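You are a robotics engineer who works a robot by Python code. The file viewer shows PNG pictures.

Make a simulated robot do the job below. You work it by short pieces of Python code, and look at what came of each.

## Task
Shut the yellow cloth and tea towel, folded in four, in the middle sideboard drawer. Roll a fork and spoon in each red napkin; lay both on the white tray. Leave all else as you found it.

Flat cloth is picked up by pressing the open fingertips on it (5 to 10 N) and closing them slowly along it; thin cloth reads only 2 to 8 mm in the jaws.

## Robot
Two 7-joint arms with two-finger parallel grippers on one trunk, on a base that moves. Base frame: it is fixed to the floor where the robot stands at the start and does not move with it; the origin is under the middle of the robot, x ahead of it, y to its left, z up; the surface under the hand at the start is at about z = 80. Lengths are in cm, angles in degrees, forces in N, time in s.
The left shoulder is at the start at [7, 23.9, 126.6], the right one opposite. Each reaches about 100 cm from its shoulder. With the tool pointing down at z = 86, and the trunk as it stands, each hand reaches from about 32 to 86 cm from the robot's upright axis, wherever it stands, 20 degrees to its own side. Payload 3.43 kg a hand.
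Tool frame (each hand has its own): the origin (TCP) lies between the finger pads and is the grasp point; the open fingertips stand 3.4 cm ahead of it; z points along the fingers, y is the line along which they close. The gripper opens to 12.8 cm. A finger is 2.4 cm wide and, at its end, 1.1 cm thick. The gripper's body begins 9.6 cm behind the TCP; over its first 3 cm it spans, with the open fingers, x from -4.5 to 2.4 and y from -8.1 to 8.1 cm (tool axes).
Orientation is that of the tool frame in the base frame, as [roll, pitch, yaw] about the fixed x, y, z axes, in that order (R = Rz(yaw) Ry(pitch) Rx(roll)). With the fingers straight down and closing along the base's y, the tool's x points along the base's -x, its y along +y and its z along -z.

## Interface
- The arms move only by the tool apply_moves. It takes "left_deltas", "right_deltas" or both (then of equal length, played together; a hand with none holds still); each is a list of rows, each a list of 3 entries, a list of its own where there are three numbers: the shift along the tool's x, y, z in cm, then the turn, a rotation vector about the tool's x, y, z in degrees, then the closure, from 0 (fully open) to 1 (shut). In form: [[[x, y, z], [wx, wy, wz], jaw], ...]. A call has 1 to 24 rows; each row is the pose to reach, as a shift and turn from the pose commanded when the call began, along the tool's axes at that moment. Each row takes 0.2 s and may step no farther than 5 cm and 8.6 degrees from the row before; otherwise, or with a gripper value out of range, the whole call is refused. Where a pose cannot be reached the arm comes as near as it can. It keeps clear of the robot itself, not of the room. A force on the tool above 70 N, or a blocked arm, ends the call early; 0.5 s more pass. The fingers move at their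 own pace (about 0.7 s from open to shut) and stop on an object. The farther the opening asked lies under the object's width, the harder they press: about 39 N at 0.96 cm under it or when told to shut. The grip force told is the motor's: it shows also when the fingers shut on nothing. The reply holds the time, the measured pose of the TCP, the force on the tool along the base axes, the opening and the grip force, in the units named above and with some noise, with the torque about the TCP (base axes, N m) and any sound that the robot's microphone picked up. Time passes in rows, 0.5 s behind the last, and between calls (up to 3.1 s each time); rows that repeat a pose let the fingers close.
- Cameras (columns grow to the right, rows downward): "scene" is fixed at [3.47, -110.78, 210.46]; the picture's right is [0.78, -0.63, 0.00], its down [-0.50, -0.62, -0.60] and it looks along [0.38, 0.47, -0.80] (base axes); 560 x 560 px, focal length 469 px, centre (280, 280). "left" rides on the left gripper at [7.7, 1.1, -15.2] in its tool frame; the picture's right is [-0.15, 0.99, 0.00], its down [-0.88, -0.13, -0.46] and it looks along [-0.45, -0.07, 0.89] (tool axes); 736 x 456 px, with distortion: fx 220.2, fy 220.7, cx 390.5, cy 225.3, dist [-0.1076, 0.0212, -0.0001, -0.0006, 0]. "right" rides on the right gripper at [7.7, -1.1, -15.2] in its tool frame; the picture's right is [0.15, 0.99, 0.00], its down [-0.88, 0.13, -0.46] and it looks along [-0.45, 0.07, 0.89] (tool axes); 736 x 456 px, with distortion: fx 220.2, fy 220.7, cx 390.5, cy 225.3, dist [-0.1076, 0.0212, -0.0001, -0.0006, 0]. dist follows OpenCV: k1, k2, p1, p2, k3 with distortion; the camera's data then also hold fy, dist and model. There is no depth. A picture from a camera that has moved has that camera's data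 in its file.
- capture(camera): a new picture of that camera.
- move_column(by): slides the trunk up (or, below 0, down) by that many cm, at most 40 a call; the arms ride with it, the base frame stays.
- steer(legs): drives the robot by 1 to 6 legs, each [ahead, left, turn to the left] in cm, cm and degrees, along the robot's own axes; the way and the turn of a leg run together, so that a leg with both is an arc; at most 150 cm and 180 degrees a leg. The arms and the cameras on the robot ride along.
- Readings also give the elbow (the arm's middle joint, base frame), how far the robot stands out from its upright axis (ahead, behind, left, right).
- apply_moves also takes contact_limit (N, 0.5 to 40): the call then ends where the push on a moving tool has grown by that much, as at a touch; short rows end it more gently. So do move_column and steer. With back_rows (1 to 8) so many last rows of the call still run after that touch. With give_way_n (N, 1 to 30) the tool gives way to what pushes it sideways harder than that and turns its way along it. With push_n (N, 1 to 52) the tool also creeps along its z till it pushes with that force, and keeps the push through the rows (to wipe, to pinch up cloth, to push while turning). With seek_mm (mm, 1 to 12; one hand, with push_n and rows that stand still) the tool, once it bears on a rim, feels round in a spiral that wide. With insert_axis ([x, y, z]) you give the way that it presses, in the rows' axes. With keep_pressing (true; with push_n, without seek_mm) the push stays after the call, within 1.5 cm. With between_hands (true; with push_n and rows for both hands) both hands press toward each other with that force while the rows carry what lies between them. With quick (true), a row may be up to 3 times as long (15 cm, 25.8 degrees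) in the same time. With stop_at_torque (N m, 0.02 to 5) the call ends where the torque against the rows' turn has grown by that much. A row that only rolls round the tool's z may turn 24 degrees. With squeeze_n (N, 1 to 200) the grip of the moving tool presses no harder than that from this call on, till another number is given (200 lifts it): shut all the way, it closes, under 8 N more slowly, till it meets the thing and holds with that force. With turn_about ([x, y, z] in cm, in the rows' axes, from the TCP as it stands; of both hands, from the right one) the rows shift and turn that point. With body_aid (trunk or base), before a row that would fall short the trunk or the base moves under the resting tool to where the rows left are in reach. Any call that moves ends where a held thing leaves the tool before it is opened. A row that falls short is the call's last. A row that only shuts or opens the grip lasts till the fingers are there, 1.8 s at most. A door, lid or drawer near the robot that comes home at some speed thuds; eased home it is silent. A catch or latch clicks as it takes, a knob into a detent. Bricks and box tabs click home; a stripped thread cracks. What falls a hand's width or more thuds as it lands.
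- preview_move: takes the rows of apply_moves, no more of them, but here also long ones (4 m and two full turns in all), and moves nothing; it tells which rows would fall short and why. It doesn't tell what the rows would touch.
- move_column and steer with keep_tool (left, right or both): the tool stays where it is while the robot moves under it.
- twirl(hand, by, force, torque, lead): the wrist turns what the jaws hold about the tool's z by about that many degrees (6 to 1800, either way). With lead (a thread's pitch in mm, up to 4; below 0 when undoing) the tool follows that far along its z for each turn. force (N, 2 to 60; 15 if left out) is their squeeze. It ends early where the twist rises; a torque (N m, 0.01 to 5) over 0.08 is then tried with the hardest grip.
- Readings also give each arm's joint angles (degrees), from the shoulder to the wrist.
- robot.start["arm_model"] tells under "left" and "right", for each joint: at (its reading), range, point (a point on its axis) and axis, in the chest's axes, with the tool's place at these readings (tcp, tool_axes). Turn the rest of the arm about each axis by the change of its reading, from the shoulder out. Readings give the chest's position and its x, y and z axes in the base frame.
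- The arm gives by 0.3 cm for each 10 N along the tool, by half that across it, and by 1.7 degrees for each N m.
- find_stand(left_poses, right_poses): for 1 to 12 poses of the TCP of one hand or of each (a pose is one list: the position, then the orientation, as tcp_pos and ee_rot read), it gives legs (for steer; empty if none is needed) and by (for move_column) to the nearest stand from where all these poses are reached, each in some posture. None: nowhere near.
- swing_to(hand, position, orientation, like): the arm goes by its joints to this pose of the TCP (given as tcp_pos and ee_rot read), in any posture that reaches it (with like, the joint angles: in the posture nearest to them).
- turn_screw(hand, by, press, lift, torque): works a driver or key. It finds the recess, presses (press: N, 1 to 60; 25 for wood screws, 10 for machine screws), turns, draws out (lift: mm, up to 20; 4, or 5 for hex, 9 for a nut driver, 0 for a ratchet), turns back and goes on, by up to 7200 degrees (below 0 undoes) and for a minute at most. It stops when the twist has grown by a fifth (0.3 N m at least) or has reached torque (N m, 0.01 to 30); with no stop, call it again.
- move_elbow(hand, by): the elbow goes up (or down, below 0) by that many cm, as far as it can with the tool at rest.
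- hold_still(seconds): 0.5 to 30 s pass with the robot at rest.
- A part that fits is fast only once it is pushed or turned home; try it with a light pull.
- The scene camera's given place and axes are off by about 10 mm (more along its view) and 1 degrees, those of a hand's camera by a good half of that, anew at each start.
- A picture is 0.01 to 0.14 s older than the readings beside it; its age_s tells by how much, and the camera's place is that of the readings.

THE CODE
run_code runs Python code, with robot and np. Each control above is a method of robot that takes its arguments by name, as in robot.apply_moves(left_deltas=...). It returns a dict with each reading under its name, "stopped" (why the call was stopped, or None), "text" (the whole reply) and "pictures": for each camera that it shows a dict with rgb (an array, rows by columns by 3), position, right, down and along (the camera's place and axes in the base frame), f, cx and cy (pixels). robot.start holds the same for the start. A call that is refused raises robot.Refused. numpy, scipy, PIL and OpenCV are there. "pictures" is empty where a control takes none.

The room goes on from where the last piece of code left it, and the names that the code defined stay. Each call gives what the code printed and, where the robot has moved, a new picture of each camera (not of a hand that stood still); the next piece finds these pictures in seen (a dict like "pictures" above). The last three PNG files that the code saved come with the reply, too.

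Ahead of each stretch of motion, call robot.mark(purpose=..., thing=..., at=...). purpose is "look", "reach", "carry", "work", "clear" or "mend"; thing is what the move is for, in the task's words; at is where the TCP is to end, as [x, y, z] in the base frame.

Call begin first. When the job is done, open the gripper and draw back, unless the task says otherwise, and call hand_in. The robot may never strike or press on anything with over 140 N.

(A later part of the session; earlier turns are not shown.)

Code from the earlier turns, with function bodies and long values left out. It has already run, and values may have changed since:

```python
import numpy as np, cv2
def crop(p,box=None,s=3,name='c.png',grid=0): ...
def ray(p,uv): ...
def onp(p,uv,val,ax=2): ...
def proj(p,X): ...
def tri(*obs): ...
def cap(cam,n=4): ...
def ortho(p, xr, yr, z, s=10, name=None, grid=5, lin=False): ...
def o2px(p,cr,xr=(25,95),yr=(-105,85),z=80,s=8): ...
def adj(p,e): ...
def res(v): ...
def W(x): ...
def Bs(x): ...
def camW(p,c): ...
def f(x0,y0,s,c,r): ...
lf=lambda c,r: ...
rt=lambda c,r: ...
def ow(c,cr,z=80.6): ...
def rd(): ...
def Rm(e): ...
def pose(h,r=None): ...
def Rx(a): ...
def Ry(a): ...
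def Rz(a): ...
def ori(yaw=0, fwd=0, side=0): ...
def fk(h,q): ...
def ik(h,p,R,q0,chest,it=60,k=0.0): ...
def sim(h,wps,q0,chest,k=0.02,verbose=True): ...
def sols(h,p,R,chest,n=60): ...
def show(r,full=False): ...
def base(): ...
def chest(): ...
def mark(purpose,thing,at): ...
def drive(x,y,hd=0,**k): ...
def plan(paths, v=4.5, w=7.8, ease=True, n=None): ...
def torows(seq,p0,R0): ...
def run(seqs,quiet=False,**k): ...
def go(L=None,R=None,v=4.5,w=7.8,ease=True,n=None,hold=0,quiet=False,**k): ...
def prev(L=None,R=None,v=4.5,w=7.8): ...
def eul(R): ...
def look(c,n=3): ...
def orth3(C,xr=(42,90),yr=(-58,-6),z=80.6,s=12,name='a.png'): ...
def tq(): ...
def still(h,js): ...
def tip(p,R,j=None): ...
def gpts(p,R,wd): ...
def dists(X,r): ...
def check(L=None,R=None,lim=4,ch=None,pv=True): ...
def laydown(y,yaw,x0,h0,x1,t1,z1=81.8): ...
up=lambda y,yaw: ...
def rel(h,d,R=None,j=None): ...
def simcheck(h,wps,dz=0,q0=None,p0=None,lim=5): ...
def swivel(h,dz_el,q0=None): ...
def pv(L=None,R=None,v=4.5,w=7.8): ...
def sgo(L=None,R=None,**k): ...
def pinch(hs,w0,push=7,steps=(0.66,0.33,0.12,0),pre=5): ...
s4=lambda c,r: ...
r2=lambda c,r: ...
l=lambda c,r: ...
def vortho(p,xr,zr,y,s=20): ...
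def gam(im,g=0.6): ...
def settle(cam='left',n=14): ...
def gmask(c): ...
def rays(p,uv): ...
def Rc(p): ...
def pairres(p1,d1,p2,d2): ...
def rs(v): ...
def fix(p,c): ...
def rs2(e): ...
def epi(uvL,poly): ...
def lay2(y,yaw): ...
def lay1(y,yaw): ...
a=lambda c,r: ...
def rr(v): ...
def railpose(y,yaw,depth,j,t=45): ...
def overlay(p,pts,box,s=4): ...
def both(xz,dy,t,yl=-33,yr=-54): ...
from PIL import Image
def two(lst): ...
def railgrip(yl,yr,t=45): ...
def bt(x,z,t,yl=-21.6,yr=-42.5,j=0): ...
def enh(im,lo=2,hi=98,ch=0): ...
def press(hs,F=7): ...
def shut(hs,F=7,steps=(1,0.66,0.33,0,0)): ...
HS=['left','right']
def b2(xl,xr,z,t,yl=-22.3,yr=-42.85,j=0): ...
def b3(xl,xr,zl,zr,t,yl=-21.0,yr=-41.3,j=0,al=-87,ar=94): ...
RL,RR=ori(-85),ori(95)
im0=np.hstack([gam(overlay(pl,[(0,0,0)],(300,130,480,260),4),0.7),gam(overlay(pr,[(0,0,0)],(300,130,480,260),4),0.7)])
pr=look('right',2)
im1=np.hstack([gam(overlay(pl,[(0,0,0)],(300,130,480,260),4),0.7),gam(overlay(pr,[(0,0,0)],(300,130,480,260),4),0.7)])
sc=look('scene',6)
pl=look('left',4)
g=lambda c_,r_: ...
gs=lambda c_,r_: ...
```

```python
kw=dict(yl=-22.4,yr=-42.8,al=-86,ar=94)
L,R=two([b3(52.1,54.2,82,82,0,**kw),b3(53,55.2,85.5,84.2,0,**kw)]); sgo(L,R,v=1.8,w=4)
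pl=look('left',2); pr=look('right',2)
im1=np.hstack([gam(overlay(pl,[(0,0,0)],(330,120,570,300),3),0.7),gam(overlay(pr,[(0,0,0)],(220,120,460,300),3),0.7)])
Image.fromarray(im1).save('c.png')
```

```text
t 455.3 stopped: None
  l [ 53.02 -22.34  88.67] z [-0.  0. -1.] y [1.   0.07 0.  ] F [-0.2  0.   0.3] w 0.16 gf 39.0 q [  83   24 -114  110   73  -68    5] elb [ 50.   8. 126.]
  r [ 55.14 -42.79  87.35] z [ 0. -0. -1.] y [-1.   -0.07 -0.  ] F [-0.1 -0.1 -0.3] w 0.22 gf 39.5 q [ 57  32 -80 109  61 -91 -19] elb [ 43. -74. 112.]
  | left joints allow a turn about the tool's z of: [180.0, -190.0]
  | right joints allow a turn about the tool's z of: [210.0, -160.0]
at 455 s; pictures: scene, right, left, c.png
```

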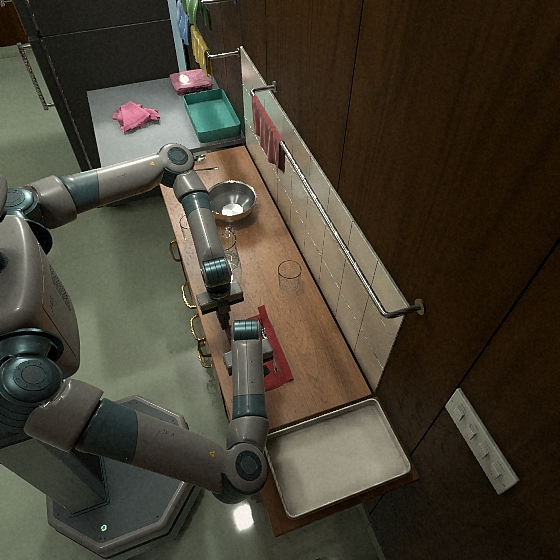

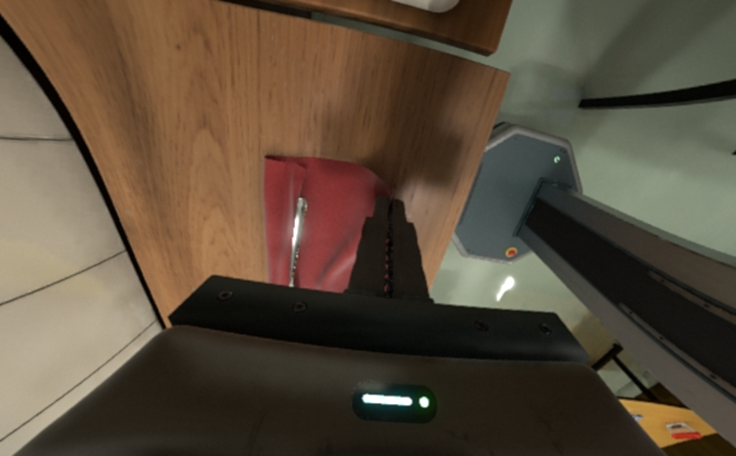

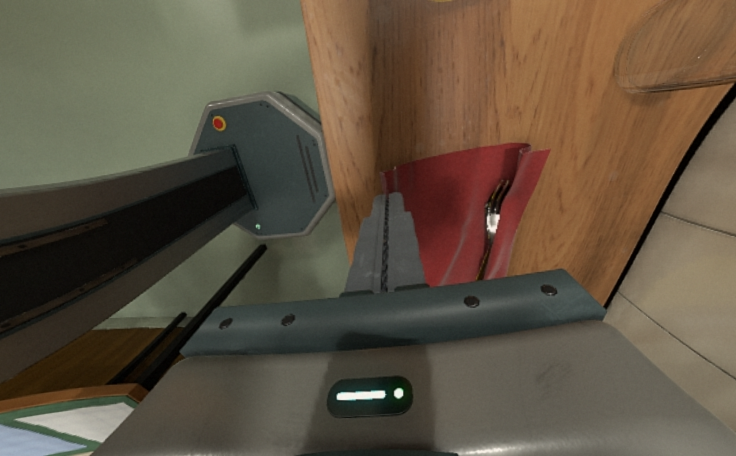

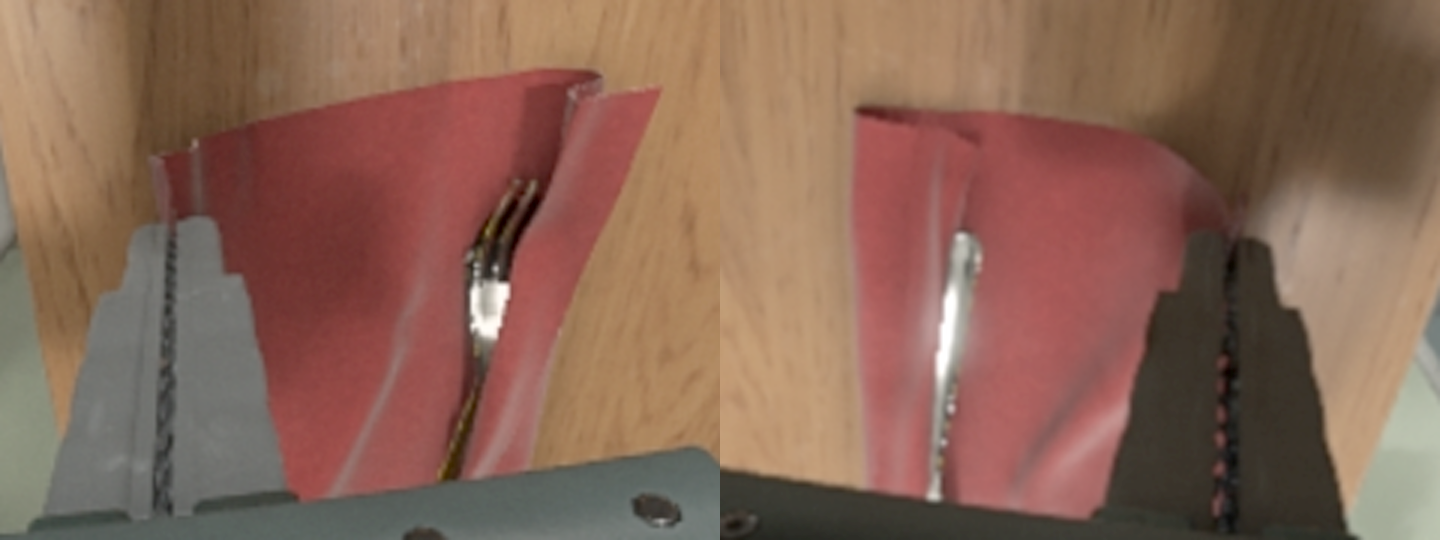

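```python
kw=dict(yl=-22.3,yr=-42.7,al=-87,ar=93)
P=[b3(56.3,57.8,91.2,87.7,0,**kw),b3(62.5,62.6,94.3,90.0,0,**kw),b3(65.5,65.0,94.4,90.1,-1,**kw)]
L,R=two(P); check(L,R,lim=5); sgo(L,R,v=2,w=4)
pl=look('left',2); pr=look('right',2); sc=look('scene',3)
im1=np.hstack([gam(overlay(pl,[(0,0,0)],(310,110,490,290),4),0.7),gam(overlay(pr,[(0,0,0)],(290,110,470,290),4),0.7)])
Image.fromarray(im1).save('c.png')
```

```text
left ikerr 0.0 q [  90.   21. -107.   90.   91.  -73.  -19.] elb [ 51.   6. 132.] {}
right ikerr 0.0 q [ 65.  28. -76.  93.  69. -93. -31.] elb [ 47. -71. 117.] {'top': (4.5, '1/10')}
5 rows: every row is in reach
t 457.8 stopped: None
  l [ 65.5  -22.25  97.79] z [-0.02 -0.   -1.  ] y [ 1.    0.05 -0.02] F [-0.5 -0.2  0.3] w 0.16 gf 38.9 q [  91   21 -109   92   91  -72  -18] elb [ 51.   7. 132.]
  r [ 65.1  -42.68  93.5 ] z [-0.02 -0.   -1.  ] y [-1.   -0.05  0.02] F [-0.2  0.3  0.3] w 0.22 gf 38.8 q [ 65  28 -76  94  69 -94 -30] elb [ 47. -71. 117.]
  | left joints allow a turn about the tool's z of: [150.0, -190.0]
  | right joints allow a turn about the tool's z of: [210.0, -140.0]
at 458 s; pictures: scene, right, left, c.png
```

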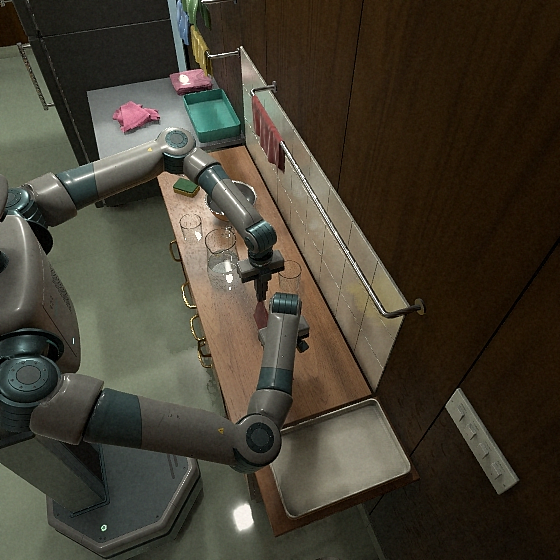

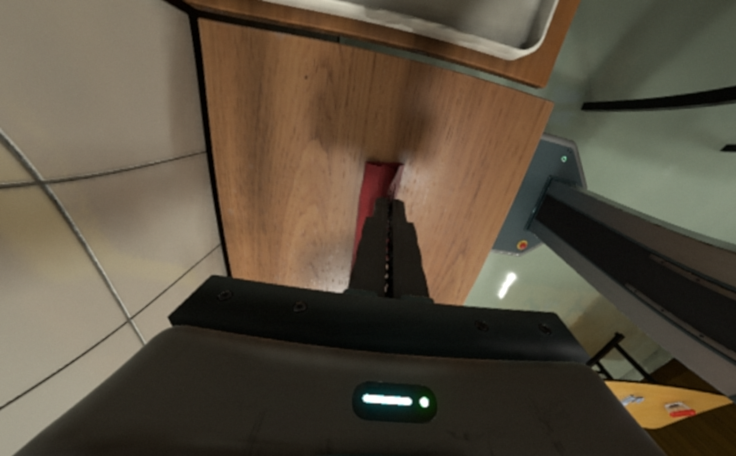

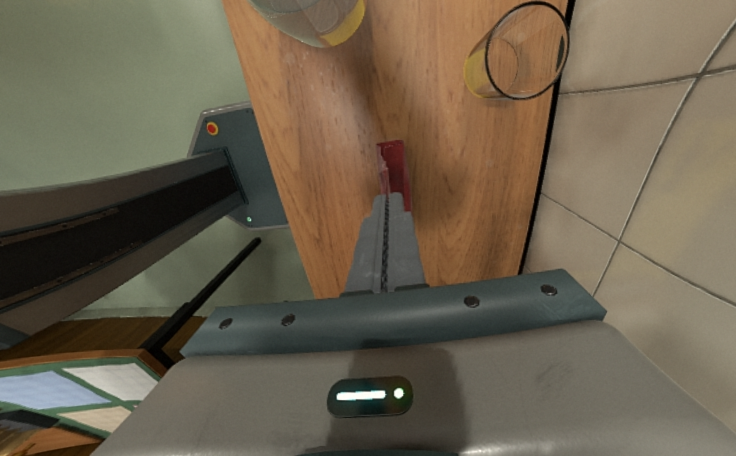

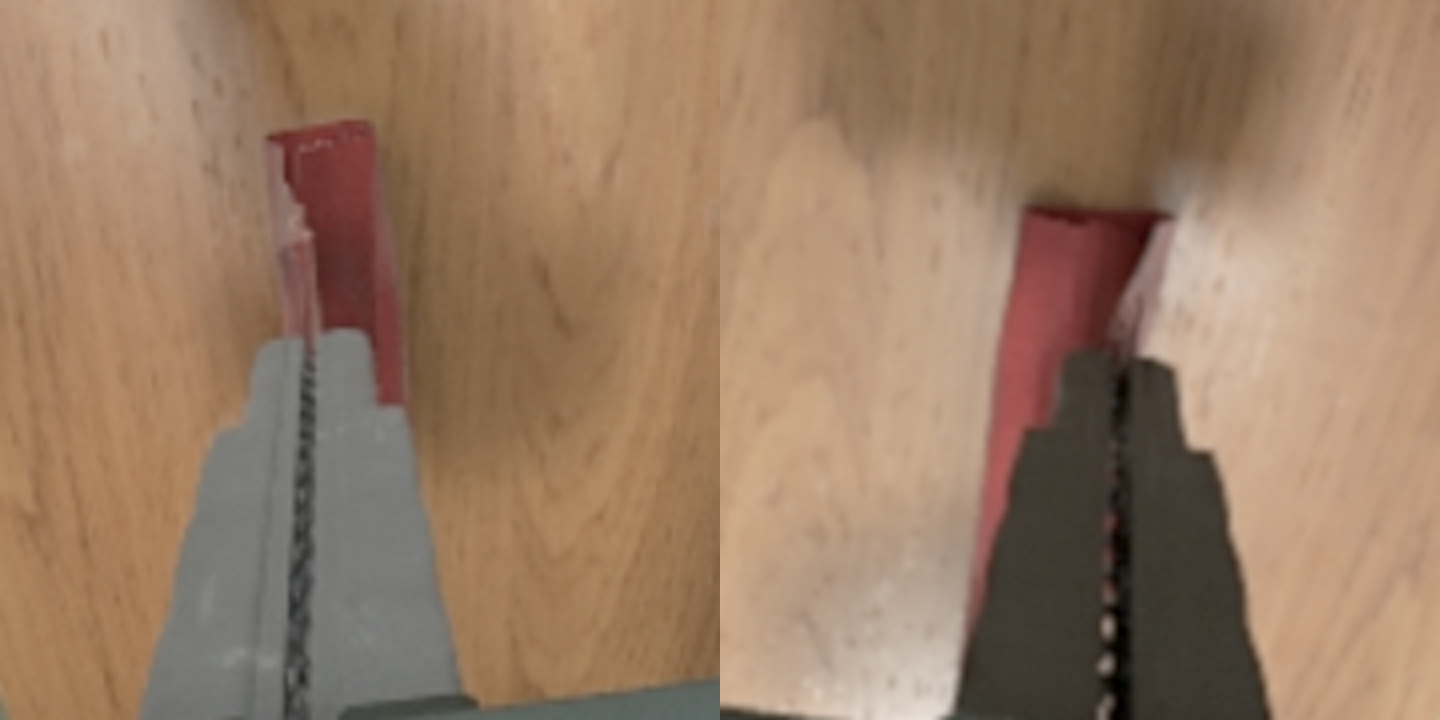

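```python
P=[b3(69.5,68.2,93.0,89.2,-3,**kw),b3(73.2,71.2,89.3,86.6,-6,**kw),b3(75.3,73.0,84.5,83.2,-8,**kw),b3(75.6,73.3,81.3,81.2,-8,**kw)]
L,R=two(P); check(L,R,lim=5); sgo(L,R,v=1.8,w=4)
pl=look('left',3); pr=look('right',3); sc=look('scene',3)
im1=np.hstack([gam(overlay(pl,[(0,0,0)],(260,120,440,290),4),0.7),gam(overlay(pr,[(0,0,0)],(340,120,520,290),4),0.7)])
Image.fromarray(im1).save('c.png'); orth3({'l':pl,'r':pr},xr=(58,82),yr=(-50,-14),z=81,s=20)
```

```text
left ikerr 0.0 q [  75.    2. -107.   35.  100.  -75.  -55.] elb [ 52.  -8. 120.] {'wall': (3.1, '11/11'), 'top': (1.1, '11/11')}
right ikerr 0.0 q [ 65.  14. -77.  53.  72. -86. -55.] elb [ 50. -61. 115.] {'top': (1.0, '11/11')}
6 rows: every row is in reach
t 461.7 stopped: None
  l [ 76.12 -22.33  84.71] z [-0.14 -0.   -0.99] y [ 0.99  0.05 -0.14] F [0.1 0.1 0.9] w 0.16 gf 38.5 q [  74    3 -104   38   96  -75  -53] elb [ 51.  -7. 120.]
  r [ 73.77 -42.7   84.48] z [-0.14  0.01 -0.99] y [-0.99 -0.05  0.14] F [-0.2 -0.1  0.6] w 0.22 gf 38.4 q [ 64  14 -76  54  71 -87 -54] elb [ 49. -62. 115.]
  | left joints allow a turn about the tool's z of: [110.0, -230.0]
  | right joints allow a turn about the tool's z of: [260.0, -110.0]
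at 462 s; pictures: scene, right, left, c.png, a.png
```

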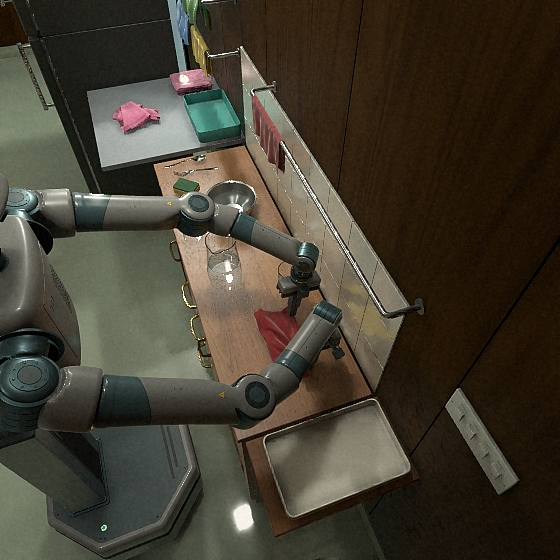

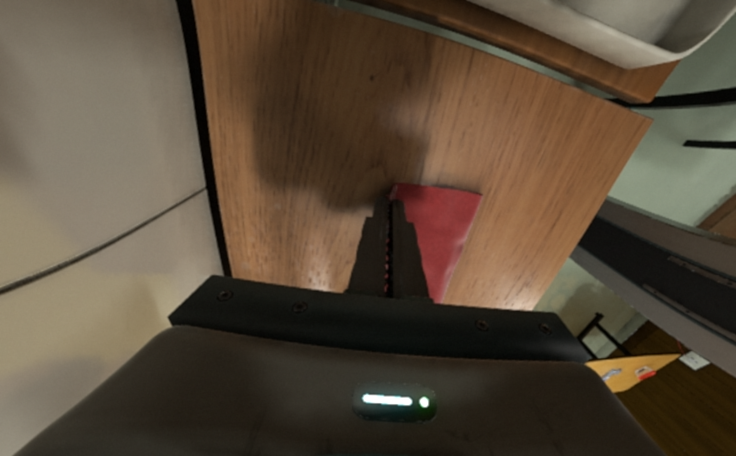

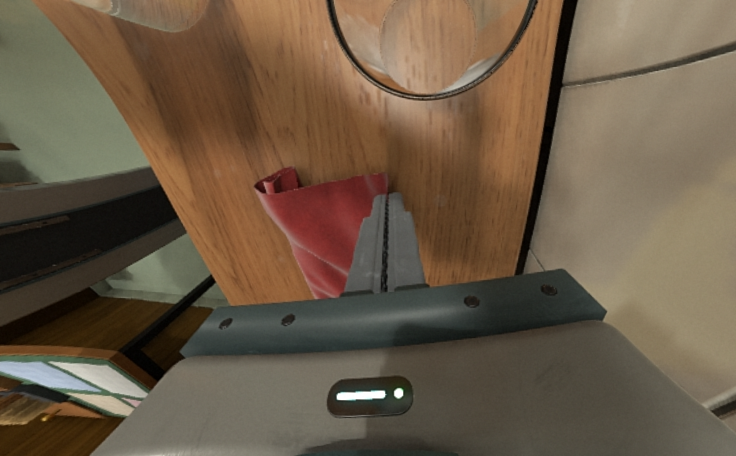

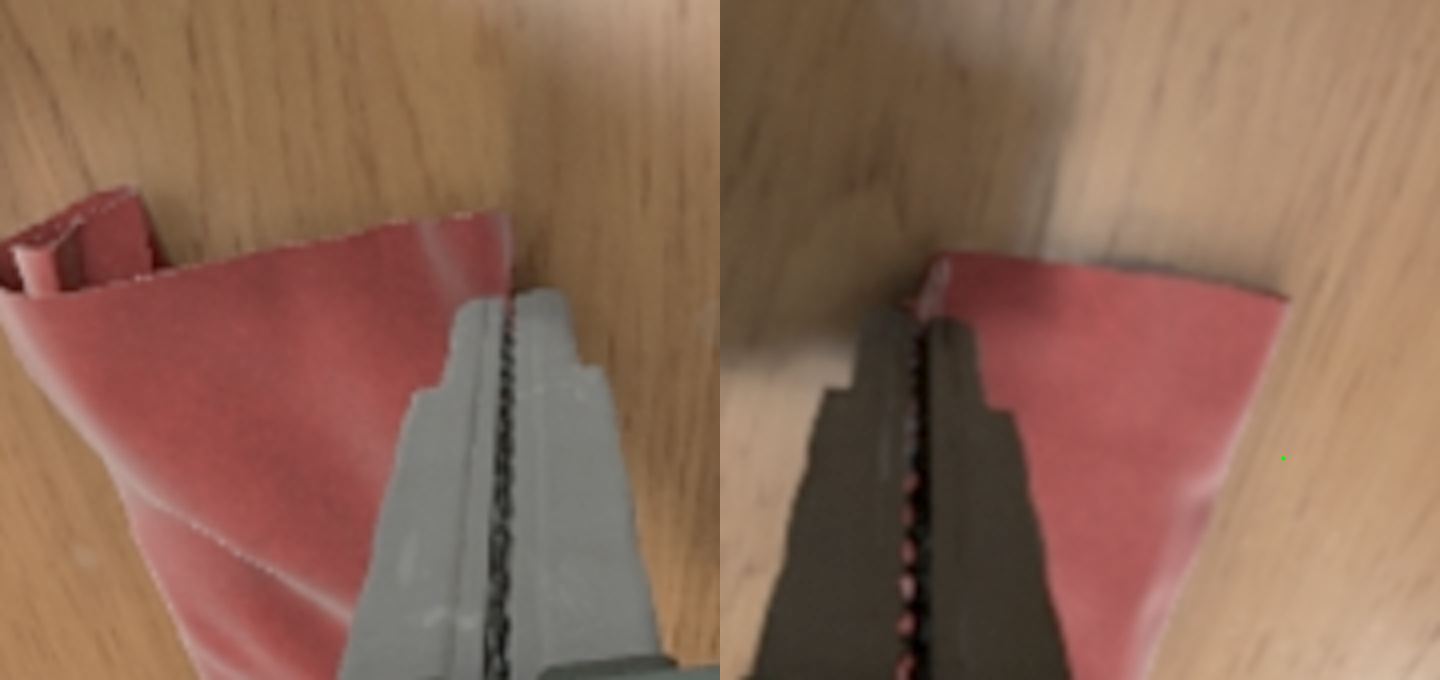

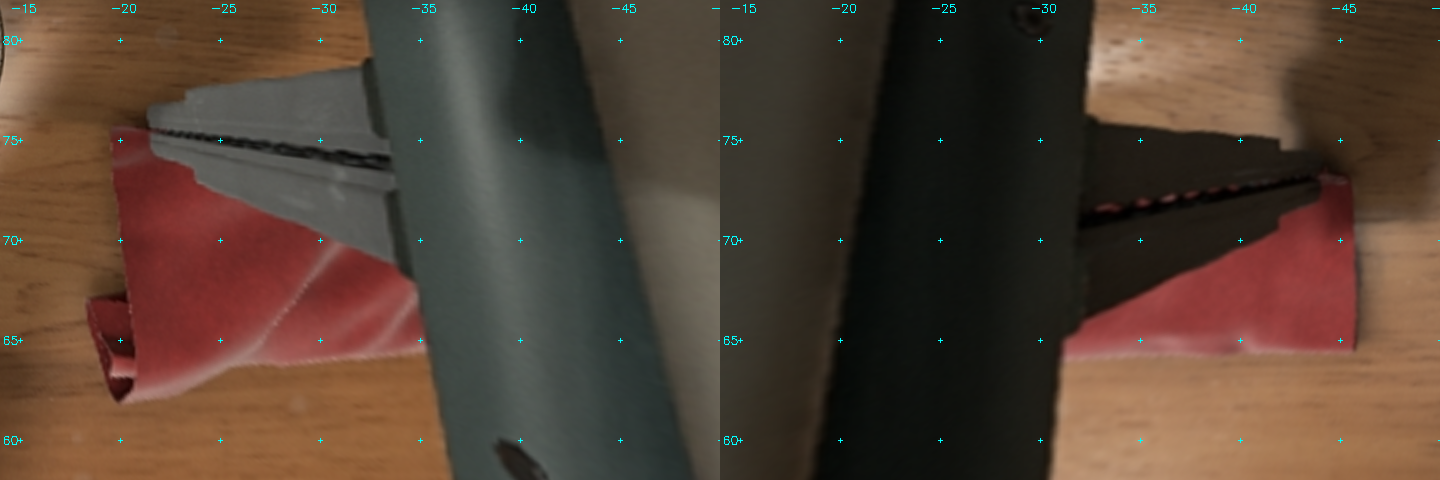

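```python
mark('clear','red napkin',(70,-14,104))
go([rel('left',(0.3,0,0),None,1.6)],[rel('right',(0.3,0,0),None,1.6)],n=3,quiet=True)
L=[rel('left',(1.0,0,1.2),None,1.6),((75,-21,92),ori(-88,0),2.5),((72,-15,102),ori(-90,10),4),((69,-11,110),ori(-90,18),4)]
R=[rel('right',(1.6,0,0.6),None,1.6),((74,-42,89),ori(92,-2),3),((69,-36,90),ori(90,0),5.4),((66.3,-32.8,88.5),ori(90,0),5.6)]
check(L,R,lim=5); mark('reach','rolled napkin',(66.2,-32.6,84)); sgo(L,R,v=3)
pr=look('right',4); sc=look('scene',4)
ortho(pr,(58,82),(-50,-14),81.2,28,'a.png'); crop(pr,(300,70,500,310),4,'c.png'); crop(sc,(235,290,335,400),8,'c0.png')
```

```text
left ikerr 0.0 q [ 101.   38. -105.  107.   78.  -72.  -20.] elb [ 45.  18. 138.] {'wall': (2.2, '2/17'), 'top': (1.5, '1/17'), 'glassB': (4.7, '7/17')}
right ikerr 0.0 q [ 63.  15. -78.  81.  63. -90. -26.] elb [ 49. -62. 114.] {'wall': (4.0, '2/17'), 'top': (1.1, '1/17')}
8 rows: every row is in reach
t 466.6 stopped: None
  l [ 68.98 -10.87 110.06] z [ 0.31 -0.   -0.95] y [ 0.95 -0.    0.31] F [0.6 0.6 0.3] w 4.0 gf 0.1 q [ 103   38 -108  107   80  -71  -20] elb [ 45.  18. 140.]
  r [ 66.34 -32.79  88.48] z [-0. -0. -1.] y [-1.  0.  0.] F [ 0.  -0.4  0.5] w 5.63 gf 0.0 q [ 63  15 -78  81  63 -90 -26] elb [ 49. -62. 114.]
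  | left joints allow a turn about the tool's z of: [150.0, -190.0]
  | right joints allow a turn about the tool's z of: [230.0, -150.0]
at 467 s; pictures: scene, right, left, a.png, c.png, c0.png
```

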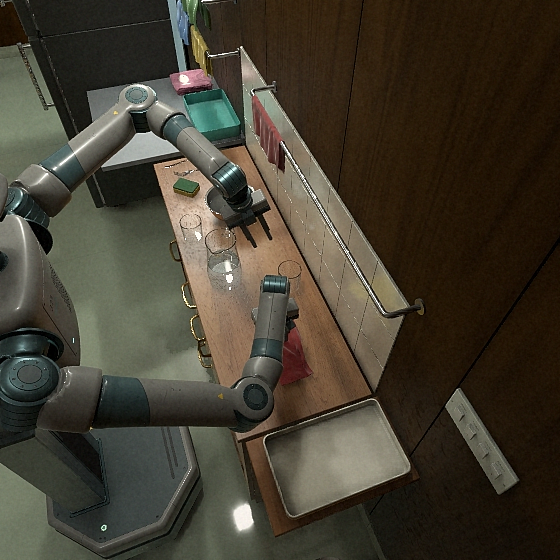

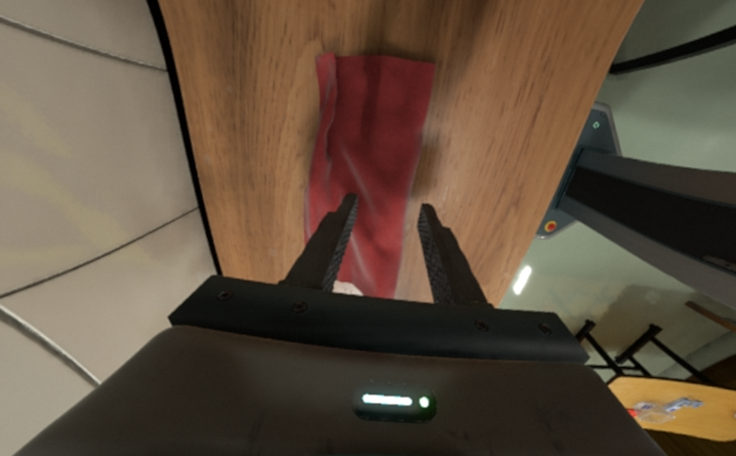

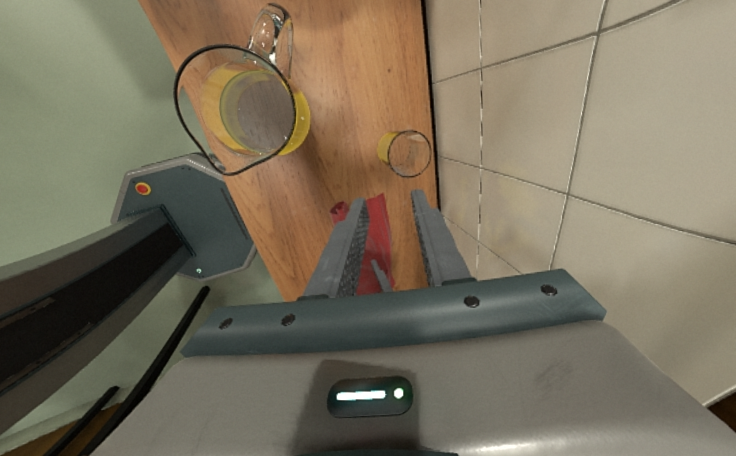

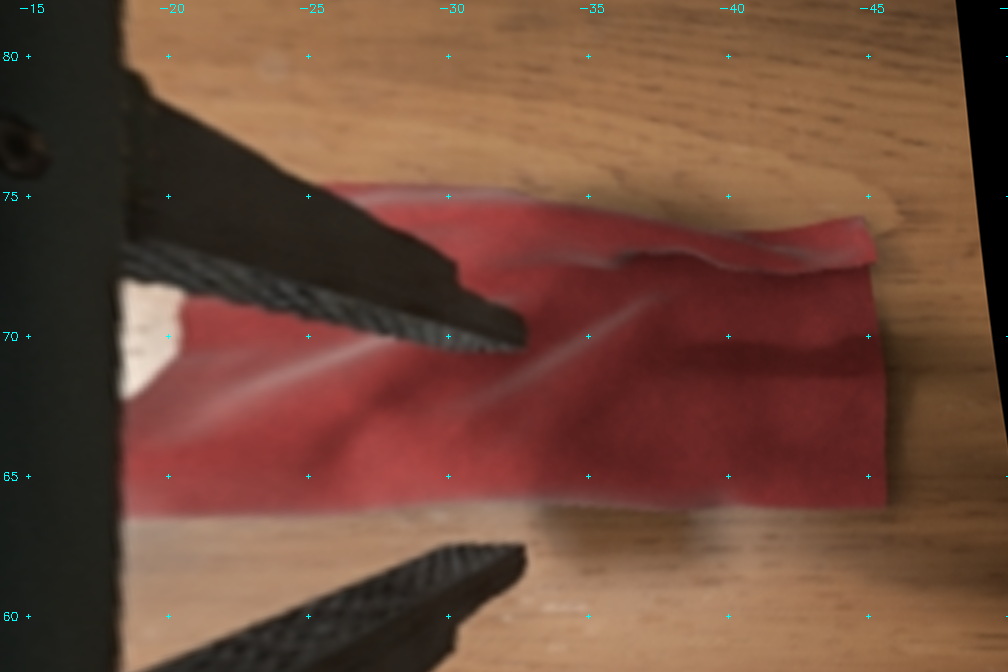

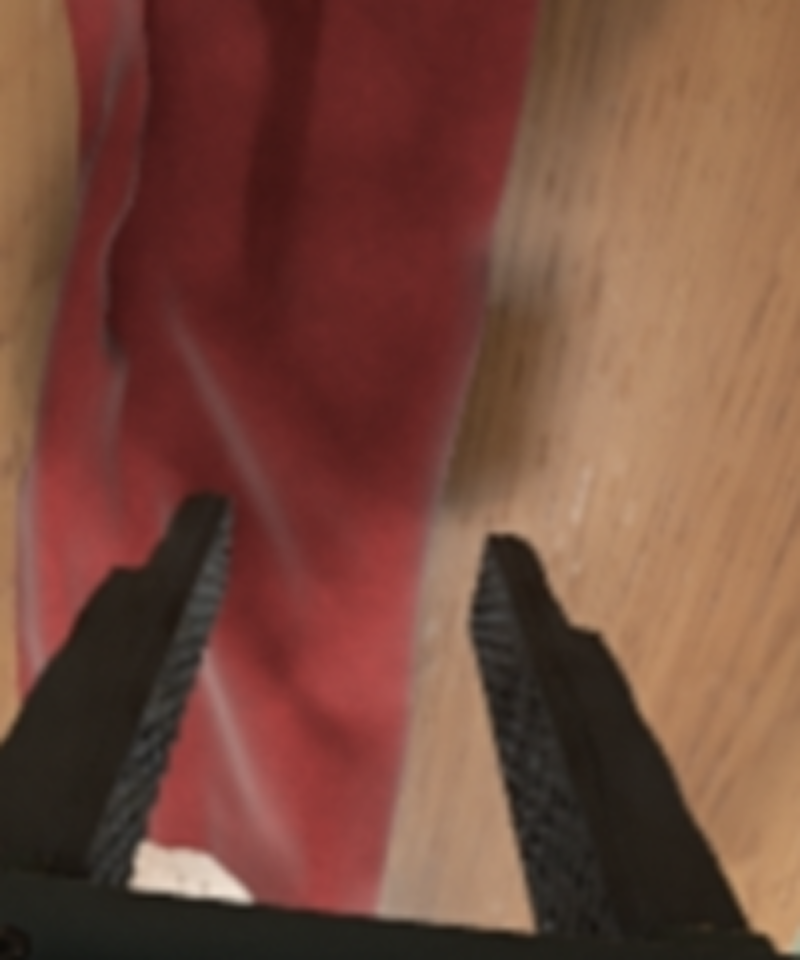

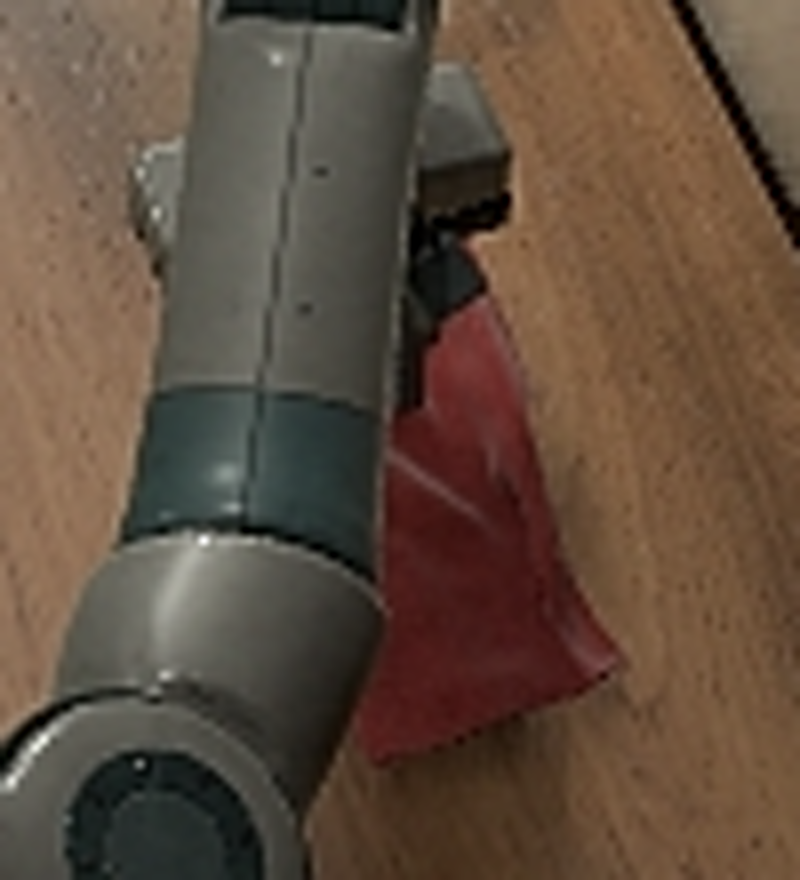

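```python
go(None,[((66.25,-32.6,84.1),ori(90),5.6)],v=1.2,contact_limit=5)
pr0=look('right',2)
run({'right':still('right',[0,0])},squeeze_n=15)
pr1=look('right',2)
Image.fromarray(np.hstack([gam(overlay(p_,[(0,0,0)],(290,20,490,310),3),0.7) for p_ in (pr0,pr1)])).save('c.png')
pl=look('left',3); crop(pl,(310,170,430,300),7,'c0.png')
```

```text
t 468.9 stopped: None
  l [ 68.96 -10.87 110.05] z [ 0.31 -0.   -0.95] y [ 0.95 -0.    0.31] F [0.7 0.1 0.7] w 4.0 gf 0.1 q [ 103   38 -108  107   80  -71  -20] elb [ 45.  18. 140.]
  r [ 66.23 -32.54  84.17] z [-0. -0. -1.] y [-1. -0.  0.] F [ 0.2 -0.6  0.5] w 5.63 gf 0.1 q [ 60  14 -80  77  61 -86 -27] elb [ 48. -61. 112.]
  | right joints allow a turn about the tool's z of: [240.0, -150.0]
t 471.8 stopped: None
  l [ 68.95 -10.87 110.06] z [ 0.31 -0.   -0.95] y [ 0.95 -0.    0.31] F [0.9 0.3 0.6] w 4.0 gf 0.0 q [ 103   38 -108  107   80  -71  -20] elb [ 45.  18. 140.]
  r [ 66.18 -32.57  84.13] z [ 0. -0. -1.] y [-1. -0. -0.] F [ 0.3 -0.3  0.7] w 1.06 gf 17.6 q [ 60  14 -81  77  61 -85 -27] elb [ 48. -61. 112.]
  | right joints allow a turn about the tool's z of: [240.0, -150.0]
at 472 s; pictures: scene, right, c.png, c0.png
```

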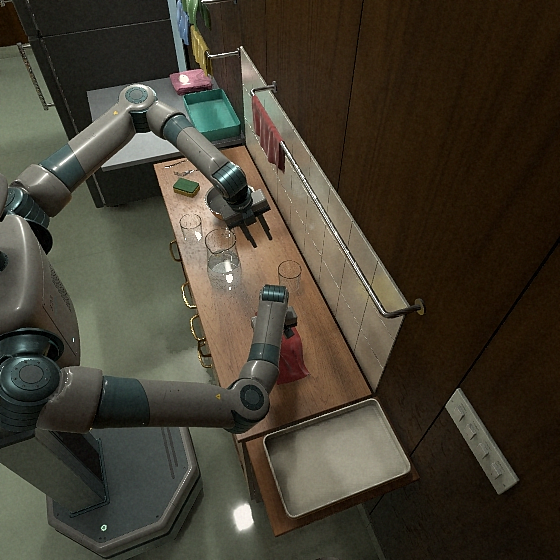

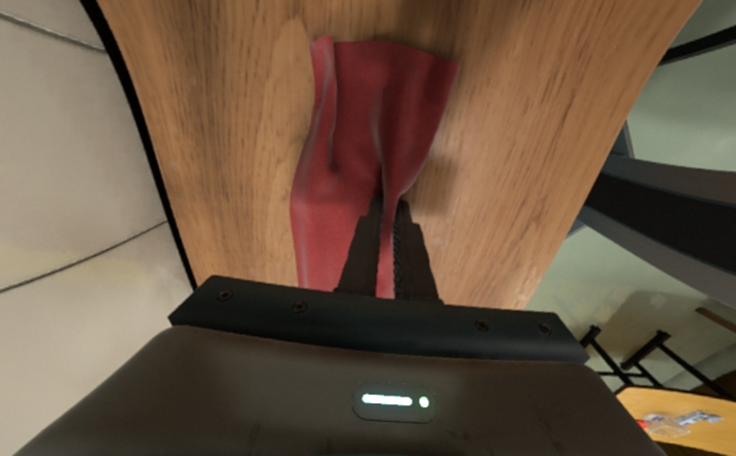

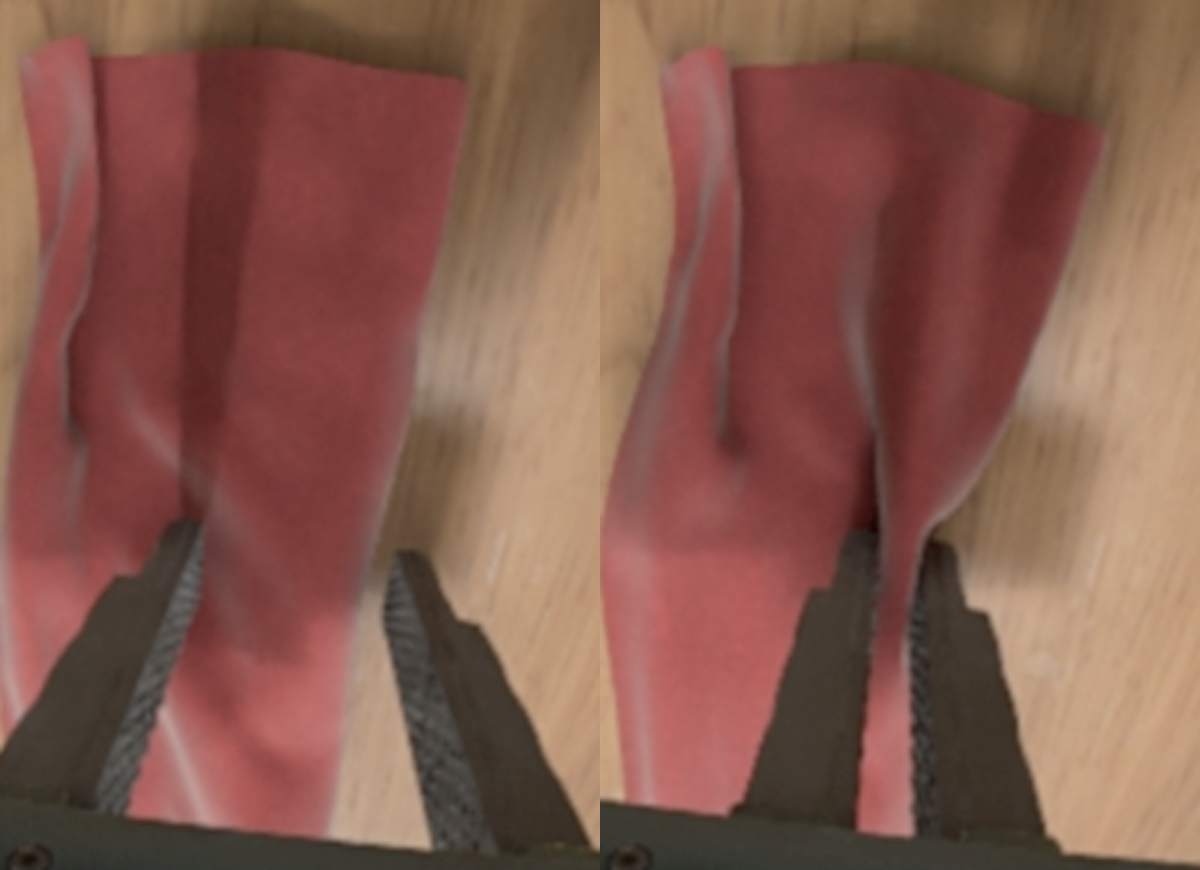

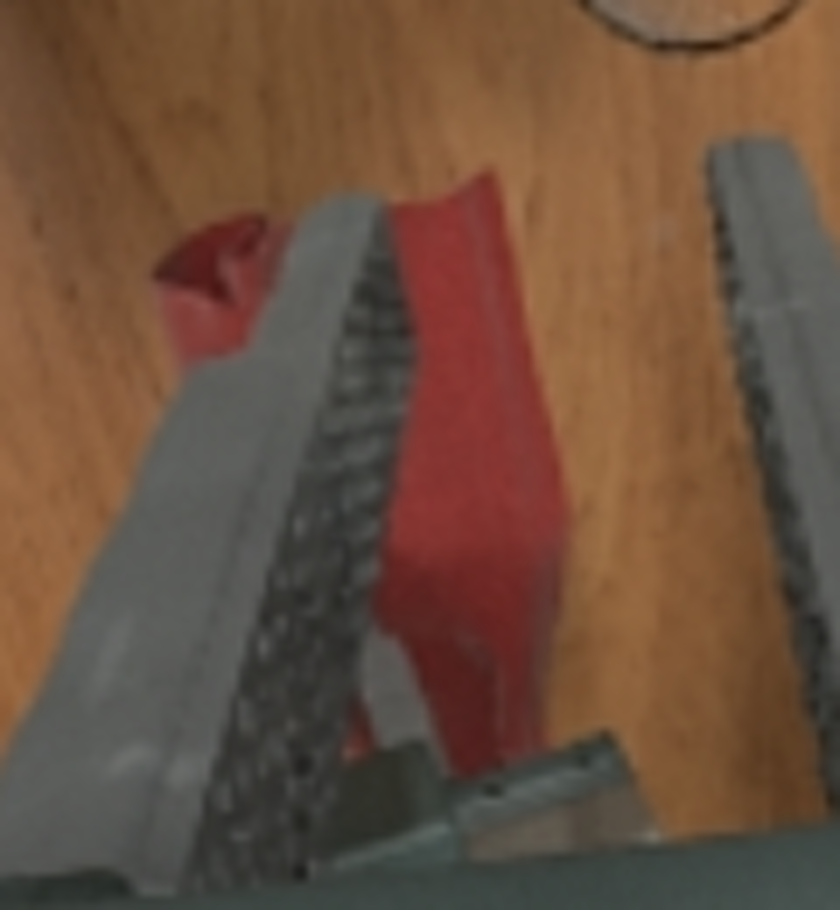

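```python
mark('carry','rolled napkin',(69.5,-73,85))
go(None,[((66.8,-32.8,88),ori(90),0),((68,-35,95),ori(88),0)],v=2,hold=2)
settle('right'); pr=look('right',3); pl=look('left',3); sc=look('scene',4)
Image.fromarray(gam(overlay(pr,[(0,0,0)],(300,10,500,310),4),0.7)).save('c.png'); crop(pl,(310,170,450,300),7,'c1.png'); crop(sc,(245,290,345,400),8,'c0.png')
```

```text
t 473.8 stopped: None
  l [ 68.97 -10.88 110.05] z [ 0.31 -0.   -0.95] y [ 0.95 -0.    0.31] F [0.5 0.2 0.6] w 4.0 gf 0.1 q [ 103   38 -108  107   80  -71  -20] elb [ 45.  18. 140.]
  r [ 68.07 -35.07  95.  ] z [-0.  0. -1.] y [-1.    0.04  0.  ] F [ 0.  -0.3 -1.5] w 1.06 gf 17.8 q [ 67  18 -75  84  68 -94 -24] elb [ 50. -64. 117.]
  | right joints allow a turn about the tool's z of: [210.0, -150.0]
settle 3 0 None
at 475 s; pictures: scene, right, c.png, c1.png, c0.png
```

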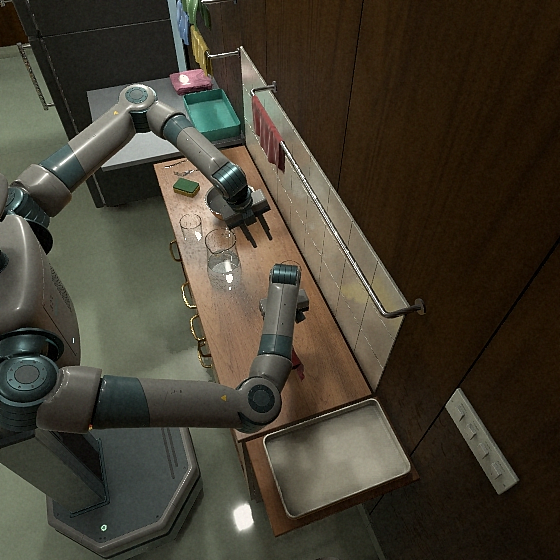

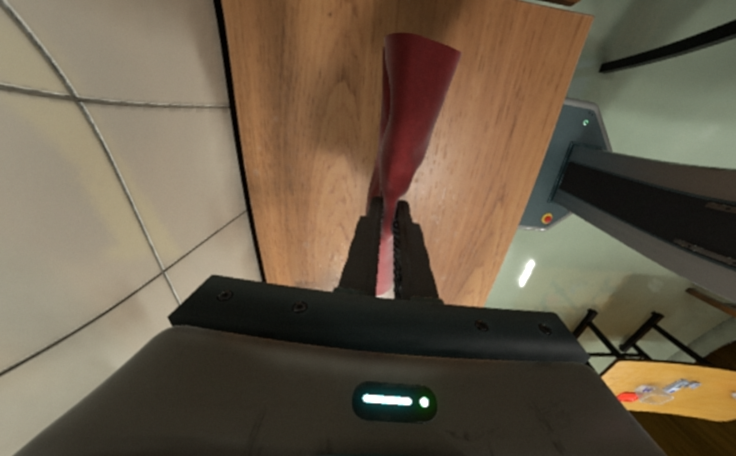

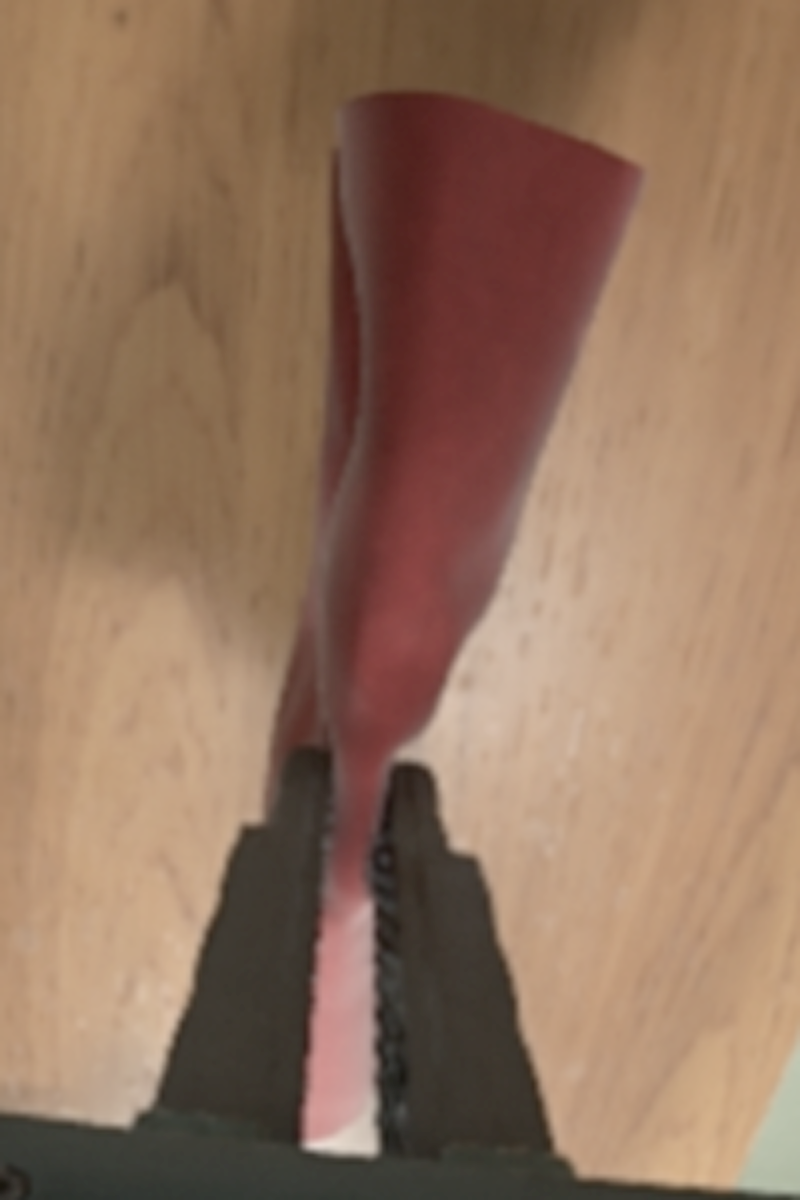

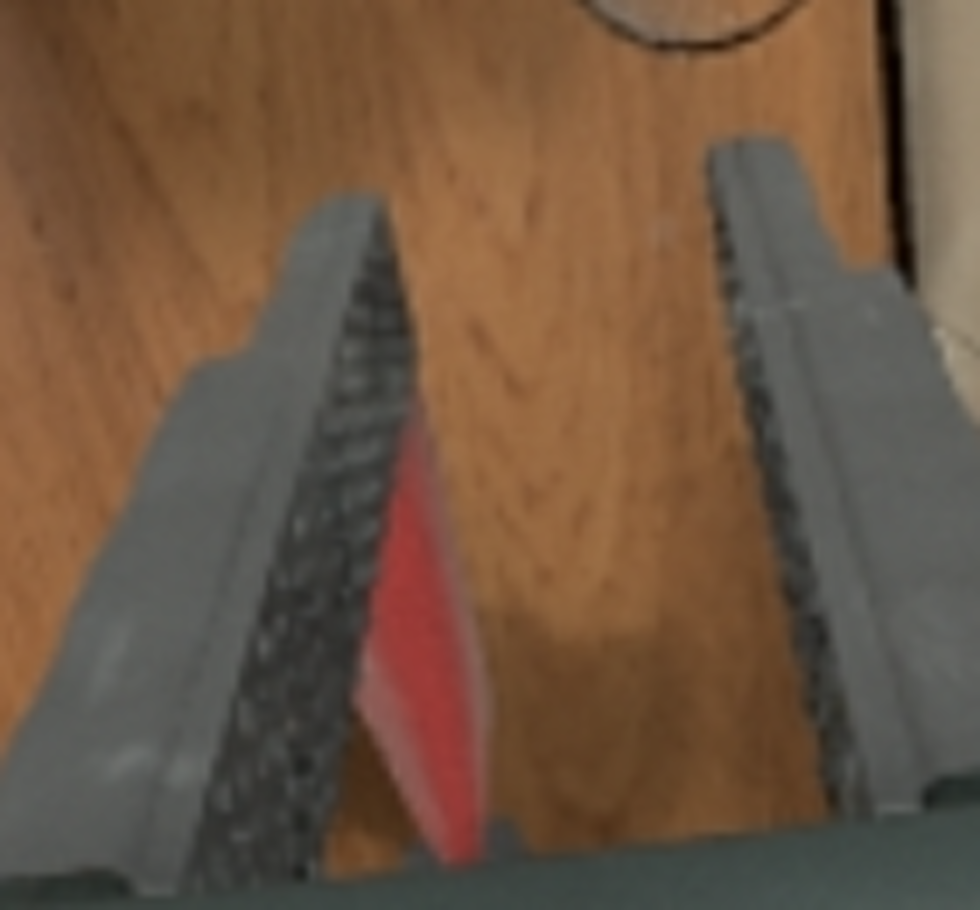

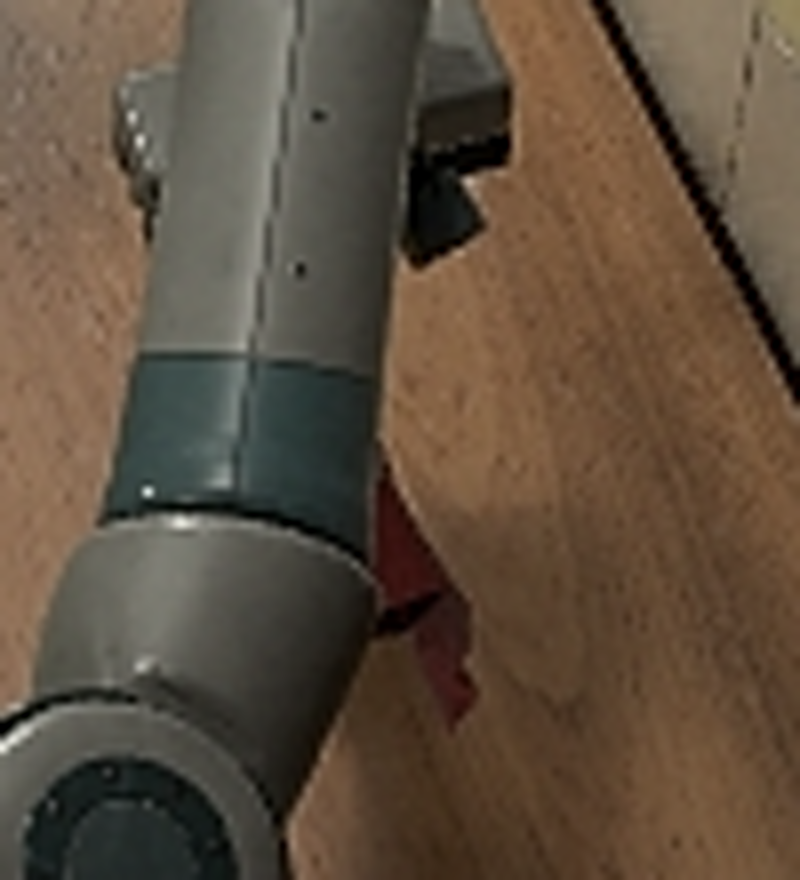

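```python
Rp=[((68.5,-44,97.5),ori(66),0),((69,-57,98),ori(26),0),((69.1,-66,95),ori(0),0)]
check(None,Rp,lim=6); sgo(None,Rp,v=3.5,w=7)
settle('right'); pr=look('right',3); sc=look('scene',5)
crop(pr,(220,0,560,310),3,'c.png'); crop(sc,(250,380,430,530),6,'c0.png'); ortho(sc,(48,90),(-85,-54),84,20,'a.png')
```

```text
right ikerr 0.0 q [ 59.  45. -60.  86.  68. -94.  34.] elb [ 40. -83. 117.] {}
13 rows: every row is in reach
t 478.4 stopped: None
  l [ 68.97 -11.02 110.07] z [ 0.31 -0.   -0.95] y [ 0.95 -0.    0.31] F [ 0.4 -0.3  1. ] w 4.0 gf 0.0 q [ 103   38 -108  107   80  -71  -20] elb [ 45.  18. 140.]
  r [ 69.15 -66.12  94.98] z [ 0.  0. -1.] y [-0.  1. -0.] F [-0.1  0.2 -0.4] w 1.06 gf 18.0 q [ 59  46 -61  86  68 -94  35] elb [ 39. -83. 118.]
  | right joints allow a turn about the tool's z of: [150.0, -210.0]
settle 1 0 None
at 479 s; pictures: scene, right, c.png, c0.png, a.png
```

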